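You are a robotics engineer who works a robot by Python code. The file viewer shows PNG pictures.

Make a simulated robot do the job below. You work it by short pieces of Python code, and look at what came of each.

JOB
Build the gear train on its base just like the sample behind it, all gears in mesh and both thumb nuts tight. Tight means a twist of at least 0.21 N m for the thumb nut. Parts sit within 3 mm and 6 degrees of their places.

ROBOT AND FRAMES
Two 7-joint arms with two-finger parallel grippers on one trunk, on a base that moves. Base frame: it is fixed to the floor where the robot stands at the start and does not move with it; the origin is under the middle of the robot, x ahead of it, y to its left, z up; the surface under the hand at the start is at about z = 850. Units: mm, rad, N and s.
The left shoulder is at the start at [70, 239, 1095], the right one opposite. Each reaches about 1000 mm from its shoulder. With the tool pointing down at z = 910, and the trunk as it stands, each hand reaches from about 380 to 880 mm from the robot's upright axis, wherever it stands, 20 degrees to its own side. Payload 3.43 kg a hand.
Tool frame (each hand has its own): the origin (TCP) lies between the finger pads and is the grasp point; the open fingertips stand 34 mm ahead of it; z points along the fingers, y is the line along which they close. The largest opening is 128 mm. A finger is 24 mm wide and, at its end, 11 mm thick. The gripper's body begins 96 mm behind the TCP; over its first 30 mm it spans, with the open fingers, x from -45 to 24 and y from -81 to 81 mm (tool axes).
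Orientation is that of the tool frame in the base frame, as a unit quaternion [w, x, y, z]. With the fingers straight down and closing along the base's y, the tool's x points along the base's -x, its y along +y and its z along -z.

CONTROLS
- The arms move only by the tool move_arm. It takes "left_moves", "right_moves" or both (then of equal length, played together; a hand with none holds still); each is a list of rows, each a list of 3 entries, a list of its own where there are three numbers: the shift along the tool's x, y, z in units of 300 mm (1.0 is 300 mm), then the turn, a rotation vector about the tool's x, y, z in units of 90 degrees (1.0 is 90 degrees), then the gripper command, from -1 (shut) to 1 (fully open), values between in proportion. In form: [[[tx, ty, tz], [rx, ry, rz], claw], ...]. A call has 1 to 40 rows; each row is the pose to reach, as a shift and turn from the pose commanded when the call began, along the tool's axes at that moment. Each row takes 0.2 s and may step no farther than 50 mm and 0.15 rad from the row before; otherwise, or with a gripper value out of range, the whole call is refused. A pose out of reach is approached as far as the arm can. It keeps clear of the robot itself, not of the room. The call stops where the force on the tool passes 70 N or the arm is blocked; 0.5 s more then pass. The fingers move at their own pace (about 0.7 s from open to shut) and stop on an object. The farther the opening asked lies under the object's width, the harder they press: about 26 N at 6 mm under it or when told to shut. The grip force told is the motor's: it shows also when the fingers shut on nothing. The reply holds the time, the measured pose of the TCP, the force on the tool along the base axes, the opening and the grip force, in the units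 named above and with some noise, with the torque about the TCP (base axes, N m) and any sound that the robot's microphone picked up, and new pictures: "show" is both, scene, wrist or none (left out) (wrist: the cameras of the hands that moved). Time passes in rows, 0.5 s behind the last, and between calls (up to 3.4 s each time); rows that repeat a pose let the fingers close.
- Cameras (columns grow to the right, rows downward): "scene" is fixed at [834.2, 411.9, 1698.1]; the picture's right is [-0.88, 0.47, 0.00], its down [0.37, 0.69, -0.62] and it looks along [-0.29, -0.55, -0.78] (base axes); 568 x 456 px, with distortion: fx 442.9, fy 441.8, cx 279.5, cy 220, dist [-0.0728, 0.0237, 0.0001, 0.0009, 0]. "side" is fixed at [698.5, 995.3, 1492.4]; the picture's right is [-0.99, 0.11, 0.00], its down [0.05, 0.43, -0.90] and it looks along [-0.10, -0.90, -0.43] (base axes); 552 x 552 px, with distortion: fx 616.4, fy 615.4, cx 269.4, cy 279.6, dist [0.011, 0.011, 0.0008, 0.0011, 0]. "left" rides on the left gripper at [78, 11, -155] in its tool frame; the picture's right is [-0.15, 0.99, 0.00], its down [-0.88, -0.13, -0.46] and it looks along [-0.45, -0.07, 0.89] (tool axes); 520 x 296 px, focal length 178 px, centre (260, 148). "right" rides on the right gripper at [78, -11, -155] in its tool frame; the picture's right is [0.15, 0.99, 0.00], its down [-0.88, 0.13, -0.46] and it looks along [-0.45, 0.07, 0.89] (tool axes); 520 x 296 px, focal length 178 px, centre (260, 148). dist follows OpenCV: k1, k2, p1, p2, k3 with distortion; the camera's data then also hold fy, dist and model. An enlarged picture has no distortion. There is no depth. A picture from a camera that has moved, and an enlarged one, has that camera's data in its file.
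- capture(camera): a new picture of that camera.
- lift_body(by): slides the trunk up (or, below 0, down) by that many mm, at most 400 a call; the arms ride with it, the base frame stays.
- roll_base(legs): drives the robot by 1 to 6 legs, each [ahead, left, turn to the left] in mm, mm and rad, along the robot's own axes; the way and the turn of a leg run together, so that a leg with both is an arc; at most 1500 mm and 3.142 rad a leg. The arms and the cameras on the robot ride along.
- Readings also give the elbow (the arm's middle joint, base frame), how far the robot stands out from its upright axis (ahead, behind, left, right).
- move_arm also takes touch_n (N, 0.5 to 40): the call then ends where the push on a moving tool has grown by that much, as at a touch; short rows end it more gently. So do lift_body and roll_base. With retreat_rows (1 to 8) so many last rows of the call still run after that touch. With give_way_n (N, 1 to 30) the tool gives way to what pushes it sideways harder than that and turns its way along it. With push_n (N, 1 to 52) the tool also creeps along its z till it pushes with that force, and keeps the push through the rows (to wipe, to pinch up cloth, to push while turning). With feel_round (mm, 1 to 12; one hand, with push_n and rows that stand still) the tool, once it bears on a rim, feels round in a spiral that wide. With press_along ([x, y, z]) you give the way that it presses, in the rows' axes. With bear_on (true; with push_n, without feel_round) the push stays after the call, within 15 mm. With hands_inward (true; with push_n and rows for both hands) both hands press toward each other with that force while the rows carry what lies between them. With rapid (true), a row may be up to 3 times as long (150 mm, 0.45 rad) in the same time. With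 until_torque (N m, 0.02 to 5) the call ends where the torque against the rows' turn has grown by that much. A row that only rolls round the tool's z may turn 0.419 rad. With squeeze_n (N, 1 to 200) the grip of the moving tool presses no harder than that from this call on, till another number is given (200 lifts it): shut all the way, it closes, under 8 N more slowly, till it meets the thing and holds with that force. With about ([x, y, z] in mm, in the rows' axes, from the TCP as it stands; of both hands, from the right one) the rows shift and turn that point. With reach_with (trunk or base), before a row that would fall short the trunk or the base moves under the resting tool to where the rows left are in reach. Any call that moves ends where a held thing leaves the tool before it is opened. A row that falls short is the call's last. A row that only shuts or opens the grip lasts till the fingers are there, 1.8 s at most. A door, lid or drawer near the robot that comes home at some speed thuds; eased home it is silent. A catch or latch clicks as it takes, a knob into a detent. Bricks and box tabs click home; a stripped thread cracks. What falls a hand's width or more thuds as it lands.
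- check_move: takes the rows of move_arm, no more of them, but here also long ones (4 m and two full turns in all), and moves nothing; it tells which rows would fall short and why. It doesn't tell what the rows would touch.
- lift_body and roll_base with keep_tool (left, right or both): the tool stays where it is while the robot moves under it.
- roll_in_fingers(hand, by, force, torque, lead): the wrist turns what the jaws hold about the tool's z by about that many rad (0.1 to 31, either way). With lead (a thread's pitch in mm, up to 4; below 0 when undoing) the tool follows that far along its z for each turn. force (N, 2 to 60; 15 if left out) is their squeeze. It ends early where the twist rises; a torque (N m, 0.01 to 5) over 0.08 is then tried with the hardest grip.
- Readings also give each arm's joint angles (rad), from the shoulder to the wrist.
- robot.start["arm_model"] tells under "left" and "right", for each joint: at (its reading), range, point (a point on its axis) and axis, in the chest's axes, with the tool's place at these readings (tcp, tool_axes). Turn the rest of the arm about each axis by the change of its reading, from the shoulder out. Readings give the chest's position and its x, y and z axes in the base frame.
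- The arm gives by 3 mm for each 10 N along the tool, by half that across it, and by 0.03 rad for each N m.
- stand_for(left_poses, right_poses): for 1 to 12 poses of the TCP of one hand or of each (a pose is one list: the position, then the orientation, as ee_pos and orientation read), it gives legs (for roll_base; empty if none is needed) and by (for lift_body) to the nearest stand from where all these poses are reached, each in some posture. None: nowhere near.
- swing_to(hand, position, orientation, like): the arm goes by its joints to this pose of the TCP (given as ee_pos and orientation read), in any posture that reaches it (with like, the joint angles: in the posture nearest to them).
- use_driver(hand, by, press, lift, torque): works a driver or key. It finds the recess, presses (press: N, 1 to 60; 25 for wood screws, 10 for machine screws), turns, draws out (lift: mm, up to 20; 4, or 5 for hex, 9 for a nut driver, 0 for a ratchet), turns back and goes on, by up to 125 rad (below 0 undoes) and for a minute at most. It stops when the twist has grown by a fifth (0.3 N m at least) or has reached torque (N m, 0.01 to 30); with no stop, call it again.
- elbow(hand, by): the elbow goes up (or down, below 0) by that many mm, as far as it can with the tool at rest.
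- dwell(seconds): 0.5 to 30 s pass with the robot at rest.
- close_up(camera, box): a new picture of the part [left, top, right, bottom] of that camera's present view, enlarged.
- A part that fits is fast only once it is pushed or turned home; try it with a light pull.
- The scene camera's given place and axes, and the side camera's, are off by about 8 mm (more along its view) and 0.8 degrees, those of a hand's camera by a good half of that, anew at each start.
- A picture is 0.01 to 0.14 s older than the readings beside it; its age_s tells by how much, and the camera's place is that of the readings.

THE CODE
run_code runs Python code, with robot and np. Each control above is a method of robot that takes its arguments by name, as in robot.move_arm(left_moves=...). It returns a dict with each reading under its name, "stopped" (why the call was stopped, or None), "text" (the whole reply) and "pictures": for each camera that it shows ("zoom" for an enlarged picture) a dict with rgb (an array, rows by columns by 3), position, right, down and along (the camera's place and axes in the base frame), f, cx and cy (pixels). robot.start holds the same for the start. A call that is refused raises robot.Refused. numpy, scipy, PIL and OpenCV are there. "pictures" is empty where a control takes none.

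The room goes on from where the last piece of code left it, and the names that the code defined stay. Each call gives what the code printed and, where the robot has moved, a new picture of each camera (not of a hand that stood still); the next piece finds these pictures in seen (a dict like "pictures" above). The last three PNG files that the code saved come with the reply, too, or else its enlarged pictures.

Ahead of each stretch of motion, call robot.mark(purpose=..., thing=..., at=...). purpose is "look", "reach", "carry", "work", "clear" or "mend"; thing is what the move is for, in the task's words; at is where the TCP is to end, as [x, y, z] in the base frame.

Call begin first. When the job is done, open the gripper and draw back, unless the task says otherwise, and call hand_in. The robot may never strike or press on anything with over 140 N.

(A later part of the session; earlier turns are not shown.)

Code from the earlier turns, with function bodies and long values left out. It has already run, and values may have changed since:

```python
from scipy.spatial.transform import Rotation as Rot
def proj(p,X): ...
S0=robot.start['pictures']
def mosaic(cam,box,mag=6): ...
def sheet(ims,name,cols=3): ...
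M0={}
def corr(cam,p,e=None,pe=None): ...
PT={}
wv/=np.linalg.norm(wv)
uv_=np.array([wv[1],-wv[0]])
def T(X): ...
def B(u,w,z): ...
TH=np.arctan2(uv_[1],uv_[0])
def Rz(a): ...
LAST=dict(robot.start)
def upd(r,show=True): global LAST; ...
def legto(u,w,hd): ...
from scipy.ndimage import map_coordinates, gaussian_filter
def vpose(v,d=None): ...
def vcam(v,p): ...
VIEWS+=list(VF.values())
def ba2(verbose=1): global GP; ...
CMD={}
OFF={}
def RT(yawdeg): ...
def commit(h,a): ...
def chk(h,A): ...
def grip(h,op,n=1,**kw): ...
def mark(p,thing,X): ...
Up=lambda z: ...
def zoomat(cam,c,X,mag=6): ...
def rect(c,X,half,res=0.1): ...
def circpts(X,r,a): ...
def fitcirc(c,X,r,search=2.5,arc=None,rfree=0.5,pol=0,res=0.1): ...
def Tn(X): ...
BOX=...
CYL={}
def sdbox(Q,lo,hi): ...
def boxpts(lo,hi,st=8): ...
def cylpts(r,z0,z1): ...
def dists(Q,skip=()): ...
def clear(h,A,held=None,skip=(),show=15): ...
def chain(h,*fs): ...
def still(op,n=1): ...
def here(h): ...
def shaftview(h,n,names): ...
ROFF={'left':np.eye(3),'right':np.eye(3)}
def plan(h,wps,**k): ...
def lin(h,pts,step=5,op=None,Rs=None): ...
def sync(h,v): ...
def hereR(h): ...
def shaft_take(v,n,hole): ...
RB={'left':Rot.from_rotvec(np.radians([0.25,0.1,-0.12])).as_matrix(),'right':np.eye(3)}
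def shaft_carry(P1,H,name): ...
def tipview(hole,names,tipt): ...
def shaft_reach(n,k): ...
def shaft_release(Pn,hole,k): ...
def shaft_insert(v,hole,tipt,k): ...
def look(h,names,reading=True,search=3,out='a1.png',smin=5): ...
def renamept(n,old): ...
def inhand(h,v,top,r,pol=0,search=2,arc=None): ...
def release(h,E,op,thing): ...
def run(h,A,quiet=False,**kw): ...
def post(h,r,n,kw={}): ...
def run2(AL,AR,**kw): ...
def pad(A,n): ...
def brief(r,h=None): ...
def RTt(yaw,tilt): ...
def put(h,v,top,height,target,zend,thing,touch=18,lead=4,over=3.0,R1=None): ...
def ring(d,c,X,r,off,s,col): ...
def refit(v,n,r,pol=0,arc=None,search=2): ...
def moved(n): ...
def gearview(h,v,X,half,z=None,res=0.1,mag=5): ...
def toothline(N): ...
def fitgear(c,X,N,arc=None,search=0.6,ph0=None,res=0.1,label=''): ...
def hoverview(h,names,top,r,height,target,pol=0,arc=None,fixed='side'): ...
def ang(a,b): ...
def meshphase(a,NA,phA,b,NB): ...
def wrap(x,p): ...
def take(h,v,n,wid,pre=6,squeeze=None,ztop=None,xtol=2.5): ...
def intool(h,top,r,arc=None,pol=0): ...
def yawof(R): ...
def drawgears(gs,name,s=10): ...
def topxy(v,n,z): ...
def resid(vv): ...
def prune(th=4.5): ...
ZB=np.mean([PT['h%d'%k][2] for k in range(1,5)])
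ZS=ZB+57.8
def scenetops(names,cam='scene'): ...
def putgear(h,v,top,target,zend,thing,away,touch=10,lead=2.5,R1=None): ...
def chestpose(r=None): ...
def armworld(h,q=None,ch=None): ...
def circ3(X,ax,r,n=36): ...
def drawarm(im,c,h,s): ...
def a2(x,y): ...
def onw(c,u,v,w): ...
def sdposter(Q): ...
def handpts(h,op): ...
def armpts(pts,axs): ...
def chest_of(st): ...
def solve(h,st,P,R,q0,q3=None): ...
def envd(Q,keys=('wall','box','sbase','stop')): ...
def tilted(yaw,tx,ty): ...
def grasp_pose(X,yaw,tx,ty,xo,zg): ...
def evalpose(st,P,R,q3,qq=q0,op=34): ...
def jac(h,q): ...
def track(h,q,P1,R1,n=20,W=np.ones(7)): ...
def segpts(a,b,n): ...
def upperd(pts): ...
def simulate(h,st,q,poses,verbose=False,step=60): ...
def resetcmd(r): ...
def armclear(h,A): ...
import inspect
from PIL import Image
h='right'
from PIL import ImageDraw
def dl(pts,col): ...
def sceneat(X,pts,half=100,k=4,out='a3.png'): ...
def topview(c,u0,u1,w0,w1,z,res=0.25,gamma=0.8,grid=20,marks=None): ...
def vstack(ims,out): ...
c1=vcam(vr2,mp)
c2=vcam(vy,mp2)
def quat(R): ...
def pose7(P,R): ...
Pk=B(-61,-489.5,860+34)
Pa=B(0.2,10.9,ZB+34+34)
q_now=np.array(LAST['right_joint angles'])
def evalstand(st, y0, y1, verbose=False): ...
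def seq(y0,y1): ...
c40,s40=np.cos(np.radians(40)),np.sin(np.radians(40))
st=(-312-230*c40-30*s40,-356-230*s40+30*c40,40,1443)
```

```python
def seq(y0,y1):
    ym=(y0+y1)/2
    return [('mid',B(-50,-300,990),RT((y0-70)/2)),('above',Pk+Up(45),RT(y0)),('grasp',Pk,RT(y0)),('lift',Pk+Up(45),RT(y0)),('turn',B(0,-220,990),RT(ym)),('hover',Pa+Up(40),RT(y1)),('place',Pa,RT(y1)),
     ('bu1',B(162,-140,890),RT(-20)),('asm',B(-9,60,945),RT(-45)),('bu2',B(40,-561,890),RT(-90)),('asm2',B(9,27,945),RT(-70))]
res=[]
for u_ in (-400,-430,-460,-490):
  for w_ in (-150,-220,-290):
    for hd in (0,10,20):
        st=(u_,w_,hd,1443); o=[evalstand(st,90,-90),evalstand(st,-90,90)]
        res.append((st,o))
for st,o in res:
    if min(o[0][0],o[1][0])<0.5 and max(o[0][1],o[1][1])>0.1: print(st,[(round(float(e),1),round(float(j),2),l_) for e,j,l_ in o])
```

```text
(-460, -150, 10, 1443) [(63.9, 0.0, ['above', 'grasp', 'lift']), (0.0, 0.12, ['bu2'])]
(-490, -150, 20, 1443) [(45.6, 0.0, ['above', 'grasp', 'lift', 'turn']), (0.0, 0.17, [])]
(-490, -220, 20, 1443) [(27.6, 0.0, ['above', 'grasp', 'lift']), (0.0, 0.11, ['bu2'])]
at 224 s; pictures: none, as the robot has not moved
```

```python
for st in [(-490,-170,20,1443),(-470,-180,20,1443)]:
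    print(st); evalstand(st,-90,90,True)
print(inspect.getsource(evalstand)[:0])
qL=np.array(LAST['left_joint angles'])
def seqL(y0,y1):
    ym=(y0+y1)/2
    return [('mid0',B(-50,0,1150),RT(60)),('mid',B(-40,-300,1010),RT((y0+60)/2)),('above',Pk+Up(45),RT(y0)),('grasp',Pk,RT(y0)),('lift',Pk+Up(45),RT(y0)),('turn',B(30,-220,990),RT(ym)),('hover',Pa+Up(40),RT(y1)),('place',Pa,RT(y1)),
     ('bu1',B(162,-140,890),RT(20)),('asm',B(-9,60,945),RT(45)),('nut1',B(137,-543,890),RT(0)),('post2',B(0,112,950),RT(45))]
for st in [(-321,-462,40,1443),(-321,-462,20,1443)]:
    for y in ((90,-90),(-90,90)):
        print(st,y); simulate('left',st,qL,seqL(*y),verbose=True)
```

```text
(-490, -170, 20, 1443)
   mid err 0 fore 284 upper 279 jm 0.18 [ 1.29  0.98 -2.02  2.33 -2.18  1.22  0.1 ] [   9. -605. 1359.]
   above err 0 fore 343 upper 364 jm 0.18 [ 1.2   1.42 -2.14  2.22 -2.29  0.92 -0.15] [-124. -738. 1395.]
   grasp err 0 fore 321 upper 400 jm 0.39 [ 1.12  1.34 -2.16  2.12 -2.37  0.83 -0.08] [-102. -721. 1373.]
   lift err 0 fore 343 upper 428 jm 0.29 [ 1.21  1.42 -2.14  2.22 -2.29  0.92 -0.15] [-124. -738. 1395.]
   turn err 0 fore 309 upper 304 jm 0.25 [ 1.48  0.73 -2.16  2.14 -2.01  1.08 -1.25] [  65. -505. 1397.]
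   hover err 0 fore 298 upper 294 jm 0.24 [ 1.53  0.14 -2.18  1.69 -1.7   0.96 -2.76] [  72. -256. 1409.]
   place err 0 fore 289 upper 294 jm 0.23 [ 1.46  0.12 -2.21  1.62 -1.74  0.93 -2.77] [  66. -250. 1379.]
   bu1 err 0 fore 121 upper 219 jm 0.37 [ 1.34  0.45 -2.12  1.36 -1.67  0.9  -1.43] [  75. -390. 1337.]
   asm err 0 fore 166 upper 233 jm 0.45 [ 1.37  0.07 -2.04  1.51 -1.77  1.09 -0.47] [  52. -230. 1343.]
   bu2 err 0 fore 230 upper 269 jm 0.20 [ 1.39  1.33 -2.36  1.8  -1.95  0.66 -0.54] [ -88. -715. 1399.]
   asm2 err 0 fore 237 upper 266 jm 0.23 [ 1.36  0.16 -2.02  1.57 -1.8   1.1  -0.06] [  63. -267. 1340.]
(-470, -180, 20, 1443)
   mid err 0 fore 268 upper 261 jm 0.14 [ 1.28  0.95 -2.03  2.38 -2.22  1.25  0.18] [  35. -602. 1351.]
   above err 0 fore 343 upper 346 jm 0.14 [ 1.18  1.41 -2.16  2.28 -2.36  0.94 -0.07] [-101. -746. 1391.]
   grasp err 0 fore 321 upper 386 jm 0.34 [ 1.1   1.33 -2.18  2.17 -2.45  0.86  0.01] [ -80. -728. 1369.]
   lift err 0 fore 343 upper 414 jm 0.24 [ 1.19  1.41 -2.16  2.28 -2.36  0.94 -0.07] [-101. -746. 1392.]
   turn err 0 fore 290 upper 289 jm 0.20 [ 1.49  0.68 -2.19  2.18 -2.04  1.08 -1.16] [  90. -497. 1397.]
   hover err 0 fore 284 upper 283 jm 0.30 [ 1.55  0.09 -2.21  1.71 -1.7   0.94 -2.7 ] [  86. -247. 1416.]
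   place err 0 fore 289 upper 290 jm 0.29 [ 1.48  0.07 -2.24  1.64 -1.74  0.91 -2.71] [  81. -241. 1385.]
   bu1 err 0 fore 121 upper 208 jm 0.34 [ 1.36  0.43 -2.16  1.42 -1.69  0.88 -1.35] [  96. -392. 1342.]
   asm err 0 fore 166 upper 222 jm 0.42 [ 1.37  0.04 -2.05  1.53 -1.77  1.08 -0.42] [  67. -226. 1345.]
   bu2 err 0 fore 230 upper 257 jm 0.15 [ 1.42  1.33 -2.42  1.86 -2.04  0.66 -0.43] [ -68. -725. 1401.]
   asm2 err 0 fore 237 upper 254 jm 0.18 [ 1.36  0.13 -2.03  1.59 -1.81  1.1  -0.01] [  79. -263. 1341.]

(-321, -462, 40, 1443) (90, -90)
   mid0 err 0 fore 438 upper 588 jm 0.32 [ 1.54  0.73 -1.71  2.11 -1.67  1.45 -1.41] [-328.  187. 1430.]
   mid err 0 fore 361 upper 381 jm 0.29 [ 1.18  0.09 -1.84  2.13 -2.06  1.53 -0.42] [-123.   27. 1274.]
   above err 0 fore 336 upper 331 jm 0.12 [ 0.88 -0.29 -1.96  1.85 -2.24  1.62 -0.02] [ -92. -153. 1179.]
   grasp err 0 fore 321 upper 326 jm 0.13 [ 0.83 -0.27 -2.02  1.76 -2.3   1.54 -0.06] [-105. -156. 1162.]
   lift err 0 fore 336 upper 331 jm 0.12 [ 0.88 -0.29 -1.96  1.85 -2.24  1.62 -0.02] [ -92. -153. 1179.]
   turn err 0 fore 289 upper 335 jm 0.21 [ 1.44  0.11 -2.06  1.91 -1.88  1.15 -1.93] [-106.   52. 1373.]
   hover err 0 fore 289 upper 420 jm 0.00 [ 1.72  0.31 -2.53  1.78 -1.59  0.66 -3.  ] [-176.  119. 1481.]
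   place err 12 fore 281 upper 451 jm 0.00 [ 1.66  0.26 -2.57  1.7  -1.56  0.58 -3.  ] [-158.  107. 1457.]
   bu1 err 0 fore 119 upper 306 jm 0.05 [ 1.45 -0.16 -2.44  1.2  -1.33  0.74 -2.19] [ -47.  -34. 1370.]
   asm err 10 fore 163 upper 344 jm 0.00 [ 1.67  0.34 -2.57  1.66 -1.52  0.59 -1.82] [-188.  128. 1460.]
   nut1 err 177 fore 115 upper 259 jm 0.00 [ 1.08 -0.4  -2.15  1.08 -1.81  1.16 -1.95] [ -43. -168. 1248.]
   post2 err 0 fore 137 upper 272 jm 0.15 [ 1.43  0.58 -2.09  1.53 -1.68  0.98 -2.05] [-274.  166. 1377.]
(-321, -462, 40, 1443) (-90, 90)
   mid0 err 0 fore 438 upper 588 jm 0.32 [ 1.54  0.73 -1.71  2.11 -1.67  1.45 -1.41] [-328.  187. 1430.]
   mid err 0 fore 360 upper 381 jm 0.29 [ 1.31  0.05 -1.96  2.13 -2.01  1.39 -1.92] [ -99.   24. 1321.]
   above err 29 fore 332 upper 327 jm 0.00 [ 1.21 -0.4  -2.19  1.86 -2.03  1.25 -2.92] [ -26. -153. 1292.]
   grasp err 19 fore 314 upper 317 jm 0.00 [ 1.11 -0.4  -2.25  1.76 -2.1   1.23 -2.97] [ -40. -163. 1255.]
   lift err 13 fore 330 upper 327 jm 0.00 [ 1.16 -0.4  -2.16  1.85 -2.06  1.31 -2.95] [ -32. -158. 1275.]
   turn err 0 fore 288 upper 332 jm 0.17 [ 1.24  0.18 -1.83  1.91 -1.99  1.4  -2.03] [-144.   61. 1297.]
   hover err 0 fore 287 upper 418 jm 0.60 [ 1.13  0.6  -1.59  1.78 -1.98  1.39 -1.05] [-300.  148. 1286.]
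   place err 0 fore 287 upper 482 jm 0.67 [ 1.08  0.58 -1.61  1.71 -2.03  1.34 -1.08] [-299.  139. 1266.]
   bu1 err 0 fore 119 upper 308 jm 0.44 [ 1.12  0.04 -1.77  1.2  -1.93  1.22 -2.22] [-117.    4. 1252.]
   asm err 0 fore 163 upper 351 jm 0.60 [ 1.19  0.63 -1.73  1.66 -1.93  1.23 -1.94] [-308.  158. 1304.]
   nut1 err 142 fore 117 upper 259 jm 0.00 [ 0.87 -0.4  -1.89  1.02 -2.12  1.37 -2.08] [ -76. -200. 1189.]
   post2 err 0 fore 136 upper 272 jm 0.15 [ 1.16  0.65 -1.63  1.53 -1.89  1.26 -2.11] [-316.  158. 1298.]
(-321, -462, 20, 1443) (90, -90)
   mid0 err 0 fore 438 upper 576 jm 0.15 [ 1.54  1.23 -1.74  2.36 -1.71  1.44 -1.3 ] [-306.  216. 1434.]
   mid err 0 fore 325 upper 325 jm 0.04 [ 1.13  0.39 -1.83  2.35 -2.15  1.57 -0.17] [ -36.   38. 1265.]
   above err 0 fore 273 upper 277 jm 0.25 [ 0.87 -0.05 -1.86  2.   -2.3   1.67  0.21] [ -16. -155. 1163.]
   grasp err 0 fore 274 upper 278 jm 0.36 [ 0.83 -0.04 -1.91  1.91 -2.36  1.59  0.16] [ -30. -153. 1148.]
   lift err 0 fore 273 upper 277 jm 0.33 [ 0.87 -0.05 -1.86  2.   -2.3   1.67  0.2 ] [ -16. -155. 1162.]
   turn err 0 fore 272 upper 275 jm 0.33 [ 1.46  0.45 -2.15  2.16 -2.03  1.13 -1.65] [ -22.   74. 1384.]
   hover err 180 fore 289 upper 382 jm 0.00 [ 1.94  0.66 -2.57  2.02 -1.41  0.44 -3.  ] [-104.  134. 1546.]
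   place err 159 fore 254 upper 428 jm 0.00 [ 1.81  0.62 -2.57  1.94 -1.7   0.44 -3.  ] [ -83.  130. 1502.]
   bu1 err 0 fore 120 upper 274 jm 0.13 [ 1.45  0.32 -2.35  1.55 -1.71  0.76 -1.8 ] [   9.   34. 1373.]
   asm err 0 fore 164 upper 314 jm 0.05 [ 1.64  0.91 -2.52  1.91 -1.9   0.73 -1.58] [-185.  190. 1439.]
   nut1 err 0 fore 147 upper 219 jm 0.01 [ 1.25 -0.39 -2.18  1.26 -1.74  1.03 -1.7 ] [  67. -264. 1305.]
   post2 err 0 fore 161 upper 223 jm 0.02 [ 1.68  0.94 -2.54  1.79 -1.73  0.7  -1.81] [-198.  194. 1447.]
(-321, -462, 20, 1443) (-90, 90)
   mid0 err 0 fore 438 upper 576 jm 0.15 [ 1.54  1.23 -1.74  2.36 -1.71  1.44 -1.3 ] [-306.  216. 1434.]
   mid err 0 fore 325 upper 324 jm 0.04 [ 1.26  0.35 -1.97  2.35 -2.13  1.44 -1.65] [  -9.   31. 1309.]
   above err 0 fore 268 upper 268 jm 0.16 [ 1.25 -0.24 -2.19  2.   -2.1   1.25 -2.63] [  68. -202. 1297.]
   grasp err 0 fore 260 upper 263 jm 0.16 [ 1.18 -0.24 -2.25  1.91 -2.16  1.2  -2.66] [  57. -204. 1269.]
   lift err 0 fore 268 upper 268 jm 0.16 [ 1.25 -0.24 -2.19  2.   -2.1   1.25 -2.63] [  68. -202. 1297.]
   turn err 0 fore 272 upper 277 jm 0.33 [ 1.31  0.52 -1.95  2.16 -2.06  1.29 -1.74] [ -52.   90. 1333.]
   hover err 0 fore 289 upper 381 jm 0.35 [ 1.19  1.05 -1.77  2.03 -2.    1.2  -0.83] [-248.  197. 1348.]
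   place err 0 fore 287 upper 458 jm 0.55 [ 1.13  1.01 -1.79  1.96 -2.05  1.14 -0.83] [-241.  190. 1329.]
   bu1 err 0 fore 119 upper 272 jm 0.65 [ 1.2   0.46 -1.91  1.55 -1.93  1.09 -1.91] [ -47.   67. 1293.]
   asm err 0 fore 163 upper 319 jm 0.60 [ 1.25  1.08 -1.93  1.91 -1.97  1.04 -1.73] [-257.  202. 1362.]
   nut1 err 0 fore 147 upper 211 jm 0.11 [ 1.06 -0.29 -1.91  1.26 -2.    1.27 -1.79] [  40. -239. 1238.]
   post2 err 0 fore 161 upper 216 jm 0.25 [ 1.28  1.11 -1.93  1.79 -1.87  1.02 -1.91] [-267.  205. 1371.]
at 224 s; pictures: none, as the robot has not moved
```

```python
P0=here(h); R0=hereR(h)
A=chain(h,lambda:lin(h,[P0+Up(1.5)],5),lambda:still(28),lambda:plan(h,[(P0+Up(45),R0,28,10),(P0+Up(75),RT(-70),50,0)],vmax=30,acc=12))
PT['P3']=B(9.2,26.8,ZB+36); CYL['P3']=9
clear(h,A,skip=('P3','Y'),show=8)
mark('clear','purple spacer',P0+Up(75))
r=run(h,A); ROFF[h]=RB[h]; moved('S3')
leg=legto(-485,-175,np.radians(20)); print(leg)
mark('reach','clear plate',B(-61,-479.5,896))
r=upd(robot.roll_base(legs=[leg])); resetcmd(r); print(r['stopped']); brief(r,'right'); print(T(chestpose()[0]), np.degrees(r['robot x, y, heading'][2]-TH))
```

```text
clear 8 {'S3': (-3.7, 1.0), 'Gb': (1.0, 0.0)} | every row is in reach
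t 226.4 right T [   7.    27.  1003.1] yaw -69.7 tilt [0.24 0.28] F [-0.8, 0.3, 0.2] M [-0.02, 0.02, 0.01] w 52.6 g 0.1 
    q [1.278, 0.077, -1.77, 1.655, -1.895, 1.381, 0.407] elb [ 207.6 -235.9 1315.3]
   rows 8 meas-expected [-1.9  1.1  0.3] rot [ 0.01 -0.49  0.11]
[-59.76559086203063, 244.92792495500066, -0.34847377438550886]
None
t 228.5 right T [ -57.5   81.4 1003.5] yaw -88.4 tilt [-0.05  0.57] F [1.8, -0.1, -0.4] M [0.0, 0.04, -0.02] w 49.9 g 0.2 
    q [1.278, 0.084, -1.768, 1.656, -1.894, 1.377, 0.403] elb [  46.8 -235.3 1314.7]
[-481.4 -179.3 1443.4] 21.001173524453453
at 228 s; pictures: scene, right, left, side
```

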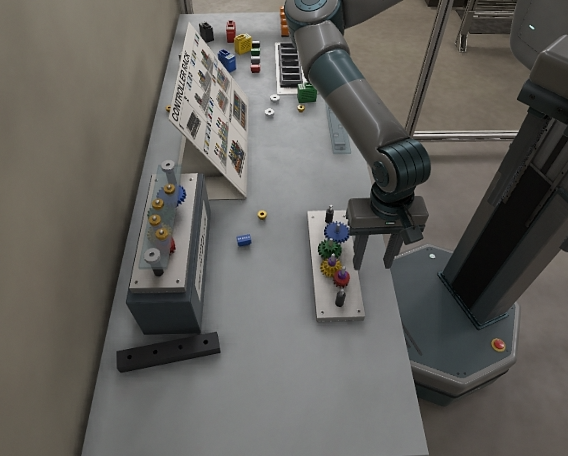

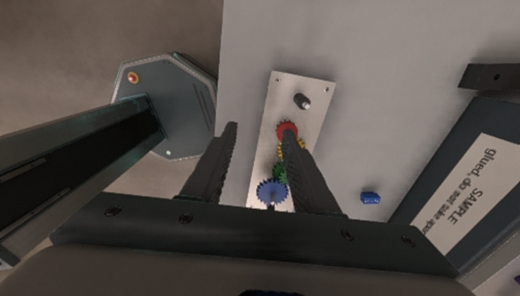

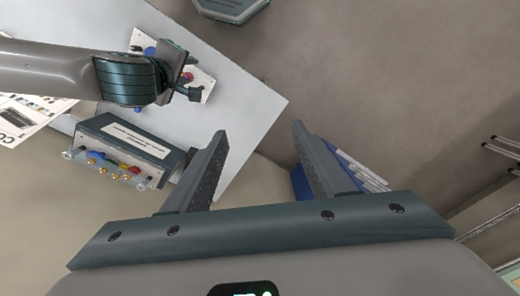

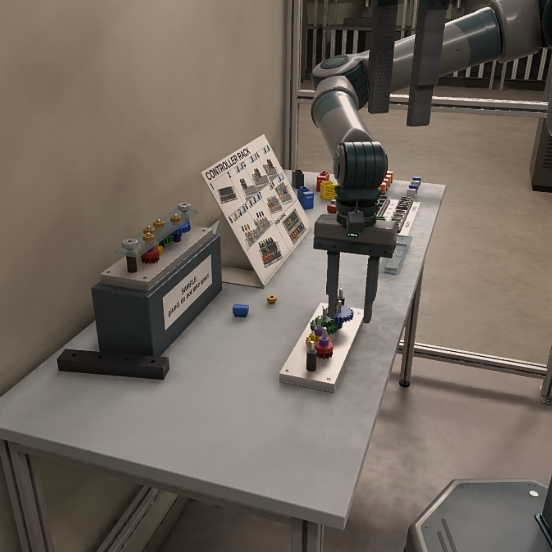

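```python
# plate frame: a along the plate (+ toward post2's end), b across (+ toward the bow)
HOLES={'p1':(-111.6,0,4.35),'h1':(-52.4,-9.1,7.95),'h2':(-13.85,8.75,7.95),'h3':(26.25,8.75,7.95),'h4':(59.35,-8.95,7.95),'p2':(111.6,0,4.35)}
def plate_pts(u,w,yawdeg,z,a,b):
    t=np.radians(yawdeg); ea=np.array([-np.sin(t),np.cos(t)]); eb=np.array([np.cos(t),np.sin(t)])
    Q=np.array([u,w])+np.outer(a,ea)+np.outer(b,eb); O=B(0,0,0)
    return np.c_[O[:2]+Q[:,:1]*uv_[:2]+Q[:,1:]*wv[:2],np.broadcast_to(z,len(Q))]
an=np.linspace(0,2*np.pi,48,endpoint=False)
def plate_score(cams,x,sig=1.0,full=False):
    u,w,yw,zt,th,rs,rb,hw,hl=x; tot=0
    for c,G in cams:
        for z in (zt,zt-th):
            for n,(a,b,r_) in HOLES.items():
                r_=rs if r_<5 else rb; o=[]
                for s in(-.25,.25):
                    q=proj(c,plate_pts(u,w,yw,z,a+(r_+s)*np.cos(an),b+(r_+s)*np.sin(an)))-0.5
                    o.append(map_coordinates(G,[q[:,1],q[:,0]],order=1,cval=np.nan))
                tot+=np.nansum(np.sqrt(np.abs(o[1]-o[0])+.3)-np.sqrt(.3))
            for sg in(-1,1):
                aa=np.linspace(-120,120,60); o=[]
                for s in(-.25,.25):
                    q=proj(c,plate_pts(u,w,yw,z,aa,np.full(60,sg*hw+s)))-0.5; o.append(map_coordinates(G,[q[:,1],q[:,0]],order=1,cval=np.nan))
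                tot+=np.nansum(np.sqrt(np.abs(o[1]-o[0])+.3)-np.sqrt(.3))
                bb=np.linspace(-22,22,20); o=[]
                for s in(-.25,.25):
                    q=proj(c,plate_pts(u,w,yw,z,np.full(20,sg*hl+s),bb))-0.5; o.append(map_coordinates(G,[q[:,1],q[:,0]],order=1,cval=np.nan))
                tot+=np.nansum(np.sqrt(np.abs(o[1]-o[0])+.3)-np.sqrt(.3))
    return tot
from scipy.optimize import minimize
def gray(c,s): return gaussian_filter(c['rgb'].astype(np.float32)@[.6,.3,.1],s)
x=np.array([-61,-479.4,180,870,8,4.35,7.95,24.5,126.]); sc=np.array([1,1,.3,1,.5,.2,.2,.5,1])
csc=corr('scene',M0['scene'])
for s in (2.0,1.0):
    cams=[(c,gray(c,s)) for c in (c1,c2,csc)]
    o=minimize(lambda d:-plate_score(cams,x+d*sc),np.zeros(9),method='Powell',options=dict(xtol=1e-2,ftol=1e-5)); x=x+o.x*sc; print(x.round(2),-o.fun)
XPL=x.copy()
def plate_marks(x,z,n=12):
    u,w,yw=x[:3]; out=[]; an_=np.linspace(0,6.28,n,endpoint=False)
    for a,b,r_ in HOLES.values():
        r_=XPL[5] if r_<5 else XPL[6]; out.append(plate_pts(u,w,yw,z,a+r_*np.cos(an_),b+r_*np.sin(an_)))
    out.append(plate_pts(u,w,yw,z,np.array([-1,-1,1,1])*XPL[8],np.array([-1,1,-1,1])*XPL[7])); return np.vstack(out)
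vstack([topview(c,-100,-20,-620,-340,x[3],res=0.2,marks=Tn(plate_marks(x,x[3],6))) for c in (c1,c2,csc)],'a1.png')
zs=zoomat('side',corr('side',S0['side']),PT['h3']+Up(30)); zc=zoomat('scene',corr('scene',S0['scene']),PT['h3']+Up(30))
sheet([Image.fromarray(zs['rgb']),Image.fromarray(zc['rgb'])],'a2.png',2)
```

```text
[ -61.73 -479.6   179.92  869.73    7.95    4.48    7.98   25.01  127.57] 4266.523809056626
[ -61.73 -479.62  179.92  869.73    7.94    4.49    7.99   25.02  127.54] 5785.187475390897
at 228 s; pictures: a1.png, a2.png
```

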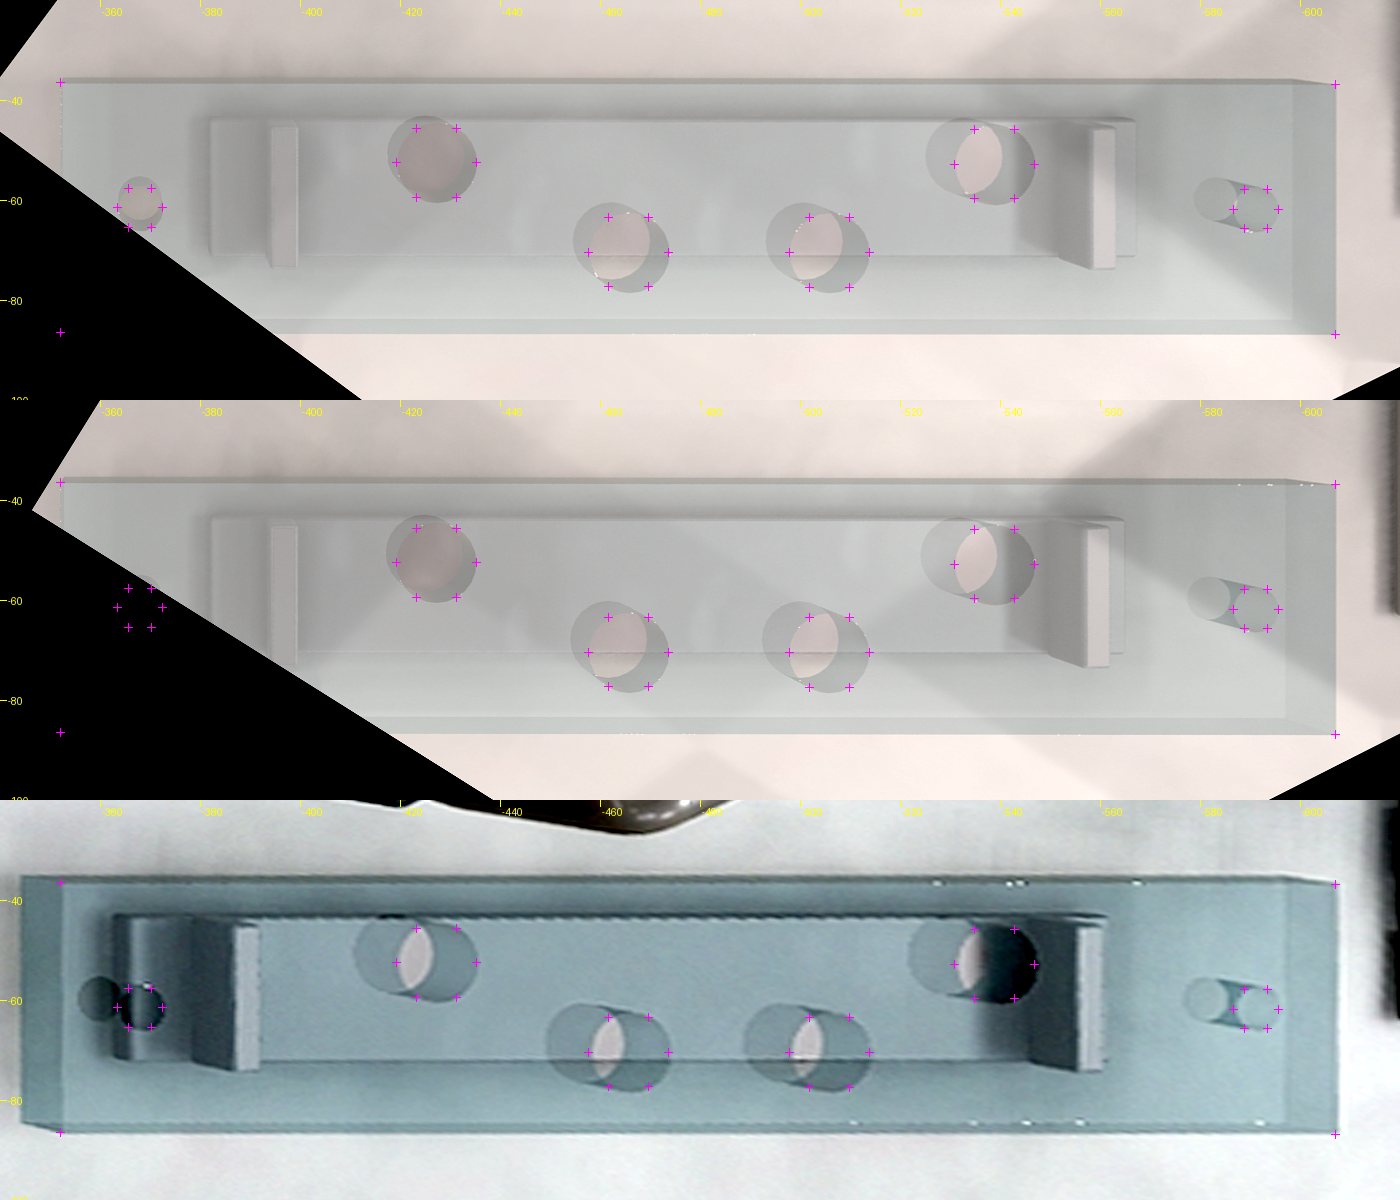

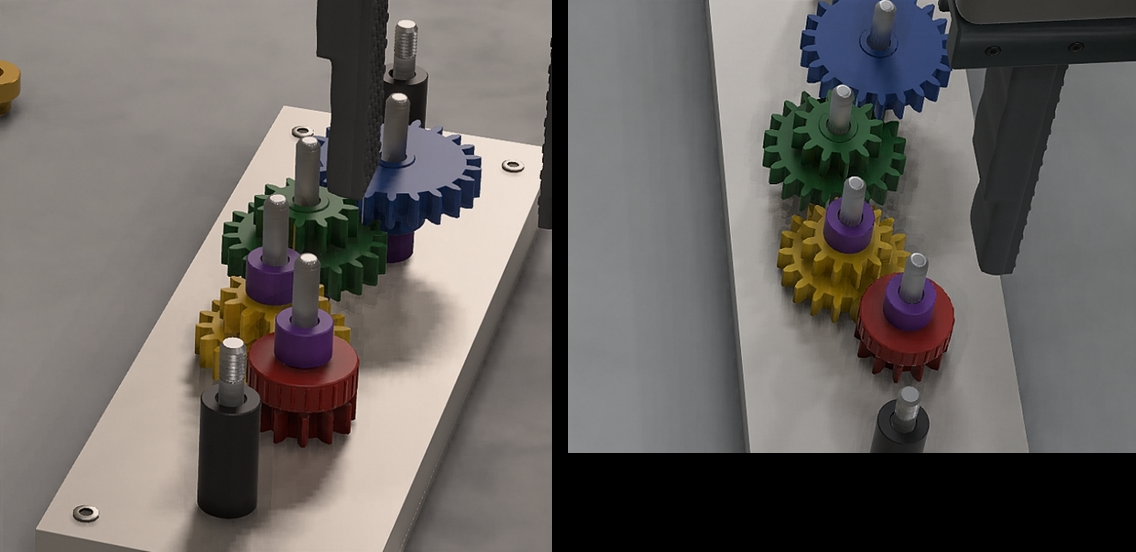

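```python
BOX['green']=((-25,-650,850),(55,-595,925)); BOX['plate']=((-86.8,-607.2,850),(-36.7,-352,869.8))
Pk=B(XPL[0],XPL[1],861.8+34-0.5); Rk=RT(-90.08)
A=plan(h,[(B(-61.7,-470,985),Rk,68,90),(Pk+Up(20),Rk,68,10),(Pk,Rk,68,0)],vmax=44,acc=14)
clear(h,A,show=25); armclear(h,A)
mark('reach','clear plate',Pk)
r=run(h,A)
v=look('right',['bu2','nut1','nut2','bu1','scrA','scrB','post1'],search=4)
mpl=mosaic('right',[190,0,330,210],mag=4)
Image.fromarray(mpl['rgb']).save('a2.png')
```

```text
clear 19 {'plate': (8.9, 18.0), 'table': (11.5, 19)} | every row is in reach
arm: forearm 274@4 upper 269@4 joint margin 0.12@11 [ 1.12  1.33 -2.16  2.16 -2.41  0.86 -0.01] [ -86. -720. 1369.]
t 233.4 right T [ -64.6 -479.5  888.8] yaw -90.0 tilt [0.09 0.35] F [0.5, -0.2, -0.3] M [0.0, 0.03, 0.02] w 67.7 g 0.0 
    q [1.079, 1.316, -2.14, 2.15, -2.429, 0.848, 0.01] elb [ -86.7 -720.7 1365.3]
   rows 19 meas-expected [-2.5  1.3 -6.5] rot [ 0.28 -0.23  0.09]
bu2 [ 2.9 -1.9] r4.23 s2.2; nut1 [ 0.4 -0.7] r4.31 s10.5; nut2 [ 3.8 -0.4] r4.59 s1.3; bu1 outside; scrA outside; scrB outside; post1 outside
at 233 s; pictures: scene, right, side, a1.png, a2.png
```

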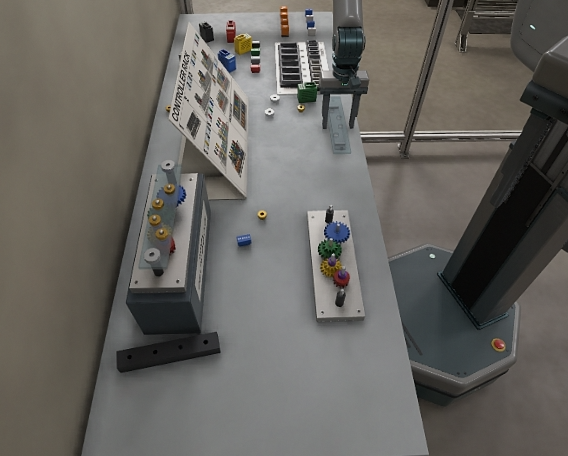

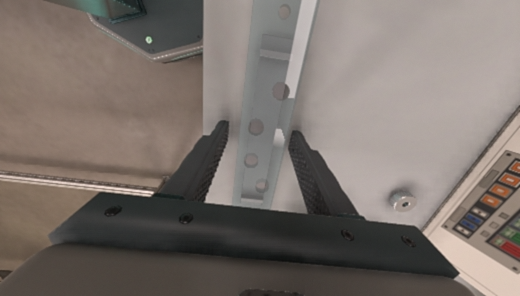

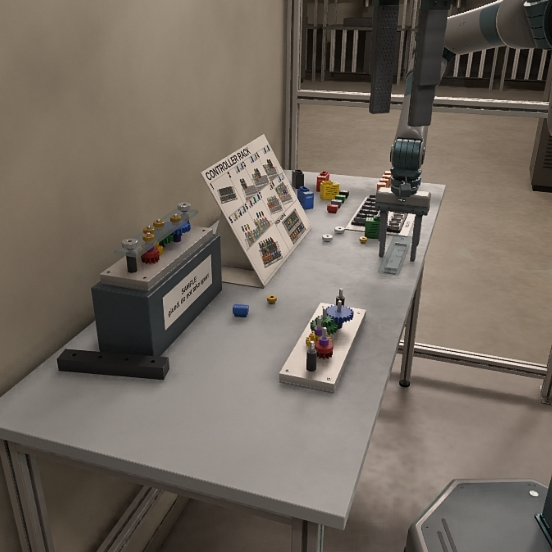

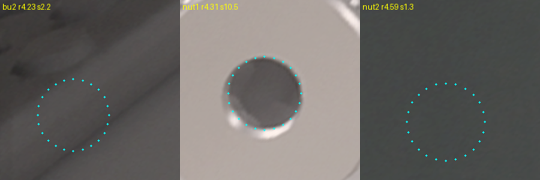

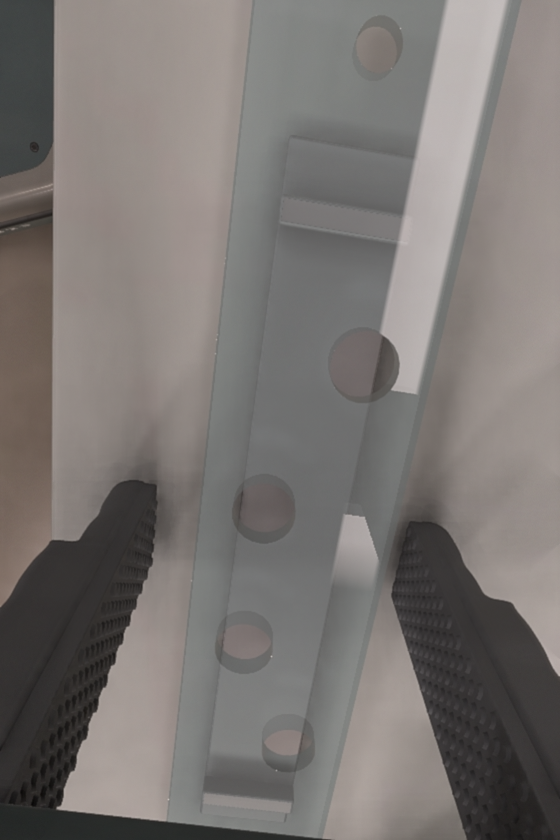

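```python
an=np.linspace(0,2*np.pi,48,endpoint=False)
def plate_edges():
    I=[];O=[]
    for z in (0,-8):
        for n,(a,b,r_) in HOLES.items():
            r_=4.5 if r_<5 else 8.0
            I.append(np.c_[a+(r_-.25)*np.cos(an),b+(r_-.25)*np.sin(an),np.full(48,z)]); O.append(np.c_[a+(r_+.25)*np.cos(an),b+(r_+.25)*np.sin(an),np.full(48,z)])
        for sg in(-1,1):
            aa=np.r_[np.linspace(-124,-25,40),np.linspace(25,124,40)]
            I.append(np.c_[aa,np.full(80,sg*24.75),np.full(80,z)]); O.append(np.c_[aa,np.full(80,sg*25.25),np.full(80,z)])
            bb=np.linspace(-22,22,20)
            I.append(np.c_[np.full(20,sg*127.25),bb,np.full(20,z)]); O.append(np.c_[np.full(20,sg*127.75),bb,np.full(20,z)])
    return np.vstack(I),np.vstack(O)
EI,EO=plate_edges()
def plate_frame(u,w,yawdeg,z):
    """columns: a, b, up. note a x b = -up (left-handed), only used as a linear map"""
    o=plate_pts(u,w,yawdeg,z,np.array([0,1.,0]),np.array([0,0,1.])); return o[0],np.c_[o[1]-o[0],o[2]-o[0],[0,0,1]]
def fitplate(cs,O,M,free=(1,1,1,1,1,1),sigs=(3,1.5,1.0),start=None):
    d=np.zeros(6); sc=np.array([1,1,1,.01,.004,.004]); idx=np.nonzero(free)[0]
    def pose(d): e=d*sc; Rr=Rot.from_rotvec(M@e[3:]).as_matrix(); return O+M@e[:3],Rr@M
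    for s in sigs:
        Gs=[gray(c,s) for c in cs]
        def f(y):
            dd=d.copy(); dd[idx]=y; o,m=pose(dd); tot=0
            for c,G in zip(cs,Gs):
                a,b=[proj(c,E_@m.T+o)-0.5 for E_ in(EI,EO)]
                g=map_coordinates(G,[a[:,1],a[:,0]],order=1,cval=np.nan)-map_coordinates(G,[b[:,1],b[:,0]],order=1,cval=np.nan)
                tot+=np.nansum(np.sqrt(np.minimum(np.abs(g),12)+.3)-np.sqrt(.3))
            return -tot
        o=minimize(f,d[idx],method='Powell',options=dict(xtol=1e-2,ftol=1e-5)); d[idx]=o.x
    print('fit d',d.round(2),'score',round(-o.fun)); return pose(d)
def plate_overlay(c,O,M,k=1.5):
    im=Image.fromarray((255*(c['rgb']/255.)**0.7).astype(np.uint8)); im=im.resize((int(im.size[0]*k),int(im.size[1]*k)),Image.BICUBIC); d=ImageDraw.Draw(im); E_=((EI+EO)/2)
    for q,e in zip(proj(c,E_@M.T+O)[::4],E_[::4]): d.ellipse([q[0]*k-1,q[1]*k-1,q[0]*k+1,q[1]*k+1],fill=(255,0,255) if e[2]==0 else (0,255,255))
    return im
v['obs']={}; VIEWS.append(v); ba2(0)
c=vcam(v,mpl); P,R=vpose(v); print(T(P))
O0,Mp0=plate_frame(XPL[0],XPL[1],XPL[2],XPL[3])
O1,Mp1=fitplate([c],O0,Mp0)
print('plate in tool',R.T@(O1-P),(R.T@Mp1).round(4)); plate_overlay(c,O1,Mp1,1.2).save('a1.png')
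```

```text
[ -64.8 -480.2  889.1]
fit d [ 0.58  0.08  0.31 -2.08 -0.32  0.39] score 1576
plate in tool [-0.089  3.    19.02 ] [[-1.    -0.001  0.006]
 [ 0.001 -1.     0.021]
 [-0.006 -0.021 -1.   ]]
at 233 s; pictures: a1.png
```

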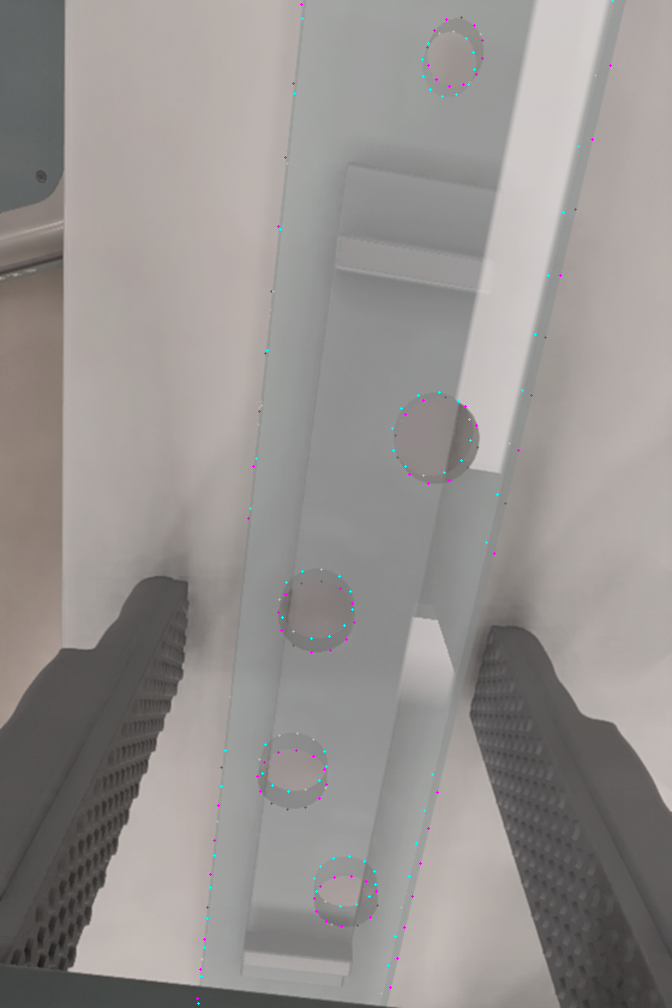

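```python
P,R=vpose(v)
dR=Rot.from_matrix(R@CMD[h][1].T).as_rotvec(); print(np.degrees(dR))
CMD[h]=(P,R); OFF[h]=np.zeros(3); ROFF[h]=RB[h]=np.eye(3)
Pt=P+R@[0,3.0,-6.3]
A=chain(h,lambda:lin(h,[Pt],4,op=57,Rs=[RT(-90.05)]),lambda:still(0))
mark('reach','clear plate',Pt)
r=run(h,A)
v=look('right',['nut1'],search=4); v['obs']={}; VIEWS.append(v); ba2(0)
mpl=mosaic('right',[190,0,330,210],mag=4); c=vcam(v,mpl); P,R=vpose(v)
O1,Mp1=fitplate([c],O0,Mp0,free=(1,1,1,0,1,1))
PLo,PLm=R.T@(O1-P),R.T@Mp1; print('plate in tool',PLo,PLm.round(4)); plate_overlay(c,O1,Mp1,1.2).save('a1.png')
```

```text
[ 0.369 -0.218  0.028]
t 235.0 right T [ -60.4 -479.3  896.8] yaw -90.0 tilt [-0.22 -0.13] F [-0.1, -0.1, 0.5] M [0.02, 0.01, -0.01] w 49.5 g 26.2 
    q [1.1, 1.326, -2.133, 2.162, -2.396, 0.873, -0.014] elb [ -87.8 -719.3 1370.9]
   rows 3 meas-expected [1.7 0.3 1.4] rot [-0.03  0.26  0.06]
nut1 [0.5 0.1] r4.31 s10.8
fit d [-0.25 -0.63  0.07  0.    0.17 -0.32] score 1646
plate in tool [-0.034 -0.121 27.477] [[-1.     0.001  0.   ]
 [-0.001 -1.    -0.004]
 [-0.     0.004 -1.   ]]
at 235 s; pictures: scene, right, side, a1.png
```

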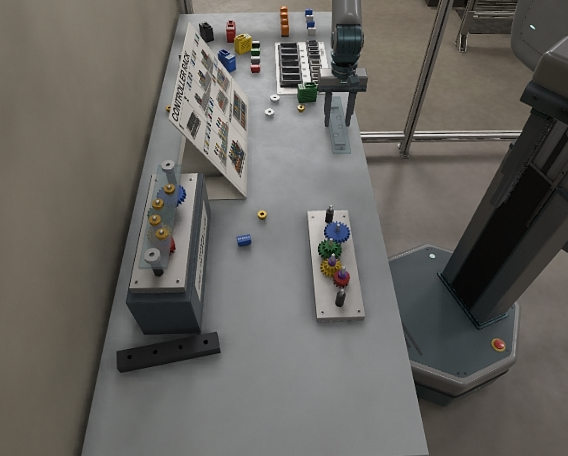

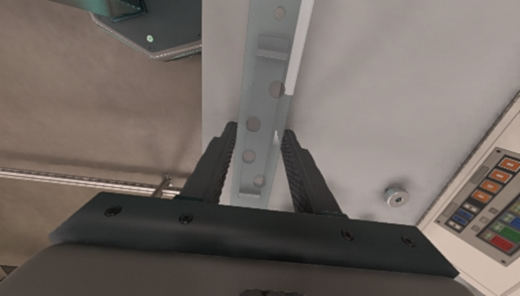

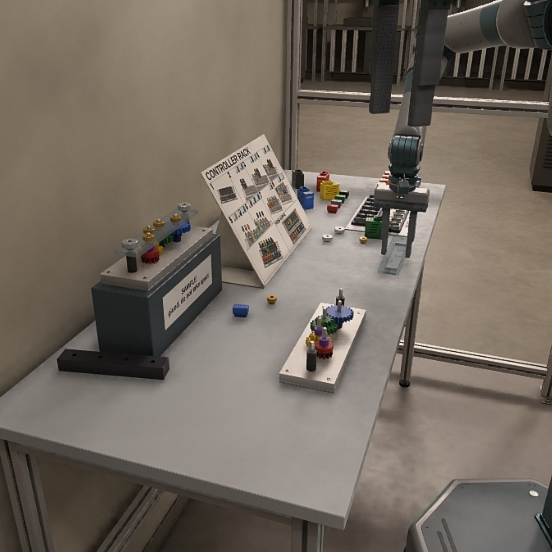

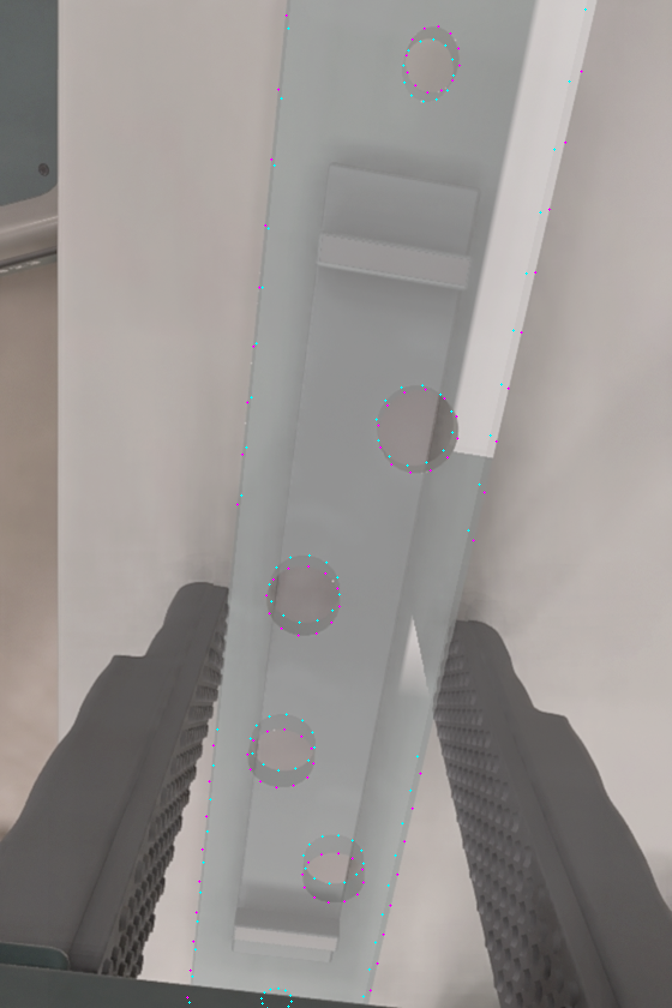

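```python
BOX.pop('plate'); BOX['pstand']=((-76,-572,850),(-47,-388,862))
def plate_target(zbot):
    a,b=Tn(PT['post1'])[0],Tn(PT['post2'])[0]; m=(a+b)/2; yw=np.degrees(np.arctan2(-(b-a)[0],(b-a)[1]))
    return plate_frame(m[0],m[1],yw,zbot+8)
def tool_for_plate(zbot):
    O,M=plate_target(zbot); t=np.degrees(np.arctan2(PLm[1,0],-PLm[0,0])); Rr=RT(90)
    ea=M[:,0]; cur=Rr@PLm[:,0]; ang=np.arctan2(ea[1],ea[0])-np.arctan2(cur[1],cur[0]); ang=(ang+np.pi)%(2*np.pi)-np.pi
    Rr=Rz(ang)@Rr; return O-Rr@PLo,Rr
H,RH=tool_for_plate(ZS+4); print(T(H),yawof(RH))
P0,R0=sync(h,v)
heldp=(50,boxpts((-127.5,-25,27.5),(127.5,25,35.5),6))
A=plan(h,[(P0+Up(25),RT(-90),0,12),(B(-55,-430,975),RT(-75),0,50),(B(-25,-230,992),RT(0),0,60),(H+Up(24),RH,0,25),(H,RH,0,0)],vmax=40,acc=10,vend=6)
clear(h,A,held=heldp,show=30); armclear(h,A)
print(np.round([np.r_[T(CMD[h][0]+OFF[h]+CMD[h][1]@a[:3]),np.degrees(a[5])] for a in A],1))
```

```text
[ -0.1   0.8 967.1] 90.16930152049025
pose [ -60.9 -479.3  897.3] OFF [1.3 0.5 1.9] ROFF [ 0.07  0.22 -0.04]
clear 32 {'pstand': (-0.2, 0.0), 'green': (2.5, 2.7), 'S4': (3.4, 32), 'S1': (3.9, 32), 'S2': (4.0, 32), 'S3': (4.0, 32), 'post2': (5.9, 32), 'post1': (6.2, 32), 'table': (12.0, 0.0), 'Bl': (25.6, 32), 'SL1': (25.7, 32), 'G': (25.7, 32), 'SL2': (25.8, 32), 'P4': (25.8, 32), 'P3': (25.8, 32)} | every row is in reach
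arm: forearm 293@19 upper 295@20 joint margin 0.16@5 [ 1.51  0.16 -2.18  1.69 -1.74  0.97 -2.74] [  76. -265. 1398.]
[[ -60.9 -479.3  904.6   -0. ]
 [ -60.7 -477.6  921.3   -0.6]
 [ -58.9 -463.1  939.6   -5. ]
 [ -56.5 -442.7  960.1  -11.3]
 [ -53.8 -422.2  973.   -18.2]
 [ -51.  -403.4  977.3  -25.1]
 [ -48.3 -385.1  978.8  -31.9]
 [ -45.5 -366.8  980.4  -38.8]
 [ -42.8 -348.5  981.9  -45.7]
 [ -40.  -330.1  983.5  -52.5]
 [ -37.3 -311.8  985.   -59.4]
 [ -34.5 -293.5  986.6  -66.3]
 [ -31.8 -275.2  988.2  -73.1]
 [ -29.  -256.9  989.7  -80. ]
 [ -26.4 -238.7  991.   -86.9]
 [ -24.1 -220.8  991.7  -93.7]
 [ -22.1 -203.1  991.9 -100.6]
 [ -20.2 -185.5  991.8 -107.5]
 [ -18.3 -167.9  991.8 -114.3]
 [ -16.4 -150.3  991.7 -121.2]
 [ -14.5 -132.7  991.6 -128.1]
 [ -12.6 -115.2  991.6 -134.9]
 [ -10.7  -97.6  991.5 -141.8]
 [  -8.8  -80.   991.4 -148.7]
 [  -6.9  -62.4  991.3 -155.6]
 [  -5.   -45.1  991.3 -162.3]
 [  -3.4  -30.   991.2 -168.2]
 [  -2.   -17.5  991.2 -173.1]
 [  -1.    -7.6  990.8 -177. ]
 [  -0.2   -0.7  982.4 -179.7]
 [  -0.1    0.8  972.  -180.2]
 [  -0.1    0.8  967.1 -180.3]]
at 235 s; pictures: scene, side
```

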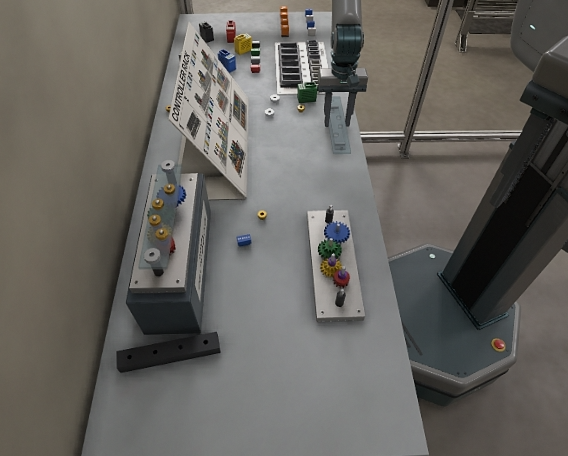

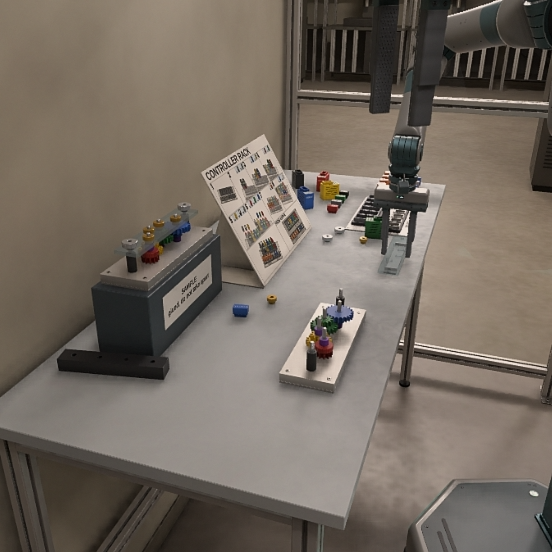

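```python
H,RH=tool_for_plate(ZS+8)
A=plan(h,[(P0+Up(25),RT(-90),0,12),(B(-61,-410,975),RT(-88),0,40),(B(-25,-215,995),RT(0),0,60),(H+Up(24),RH,0,25),(H,RH,0,0)],vmax=44,acc=10,vend=6)
clear(h,A,held=heldp,show=26)
mark('carry','clear plate',H)
r=run(h,A)
def plateview(names=('scrA','scrB','scrC','scrD','post1','S1')):
    global PLo,PLm
    v=look(h,list(names)); VIEWS.append(v); ba2(0); P,R=vpose(v)
    m=mosaic('right',[190,0,330,210],mag=4); c=vcam(v,m); v['m']=m
    O1,M1_=fitplate([c],P+R@PLo,R@PLm,free=(1,1,1,0,1,1),sigs=(1.5,1.0))
    print('plate in tool',(R.T@(O1-P)).round(2),(R.T@M1_).round(4)[:,0])
    for n,a in (('post1',-111.6),('post2',111.6)): print(n,'hole-post',(T(O1+M1_@[a,0,-8])-T(PT[n])).round(2))
    plate_overlay(c,O1,M1_,1.2).save('a2.png'); return v,O1,M1_
v,O1,Mp1=plateview(('scrA','scrB','scrC','scrD','post1','post2','bu1'))
```

```text
clear 32 {'pstand': (-0.2, 0.0), 'S4': (7.4, 32), 'S1': (7.9, 32), 'S2': (8.0, 32), 'S3': (8.0, 32), 'post2': (9.9, 32), 'green': (10.1, 2.4), 'post1': (10.2, 32), 'table': (12.0, 0.0)} | every row is in reach
t 242.5 right T [  2.    2.5 969.7] yaw 90.3 tilt [0.47 0.11] F [0.7, -0.7, -2.2] M [0.0, -0.01, -0.01] w 49.5 g 25.9 
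    q [1.532, 0.152, -2.203, 1.707, -1.728, 0.949, -2.726] elb [  75.  -261.8 1410.6]
   rows 32 meas-expected [ 2.6  0.6 -1.4] rot [-0.04 -0.25  0.06]
scrA [ 0.4 -1.7] r2.10 s12.6; scrB [ 0.5 -1.7] r2.10 s7.6; scrC [ 0.4 -1.9] r2.06 s9.5; scrD [ 0.5 -1.8] r2.02 s11.5; post1 [ 0.8 -2. ] r3.40 s6.6; post2 [ 0.5 -2.1] r2.96 s4.7; bu1 outside
fit d [ 0.14 -0.02 -0.11  0.    0.5  -0.13] score 1679
plate in tool [-0.17 -0.1  27.59] [-1.    -0.002 -0.002]
post1 hole-post [1.6 2.7 9.8]
post2 hole-post [1.5 2.8 9.8]
at 243 s; pictures: scene, right, side, a1.png, a2.png
```

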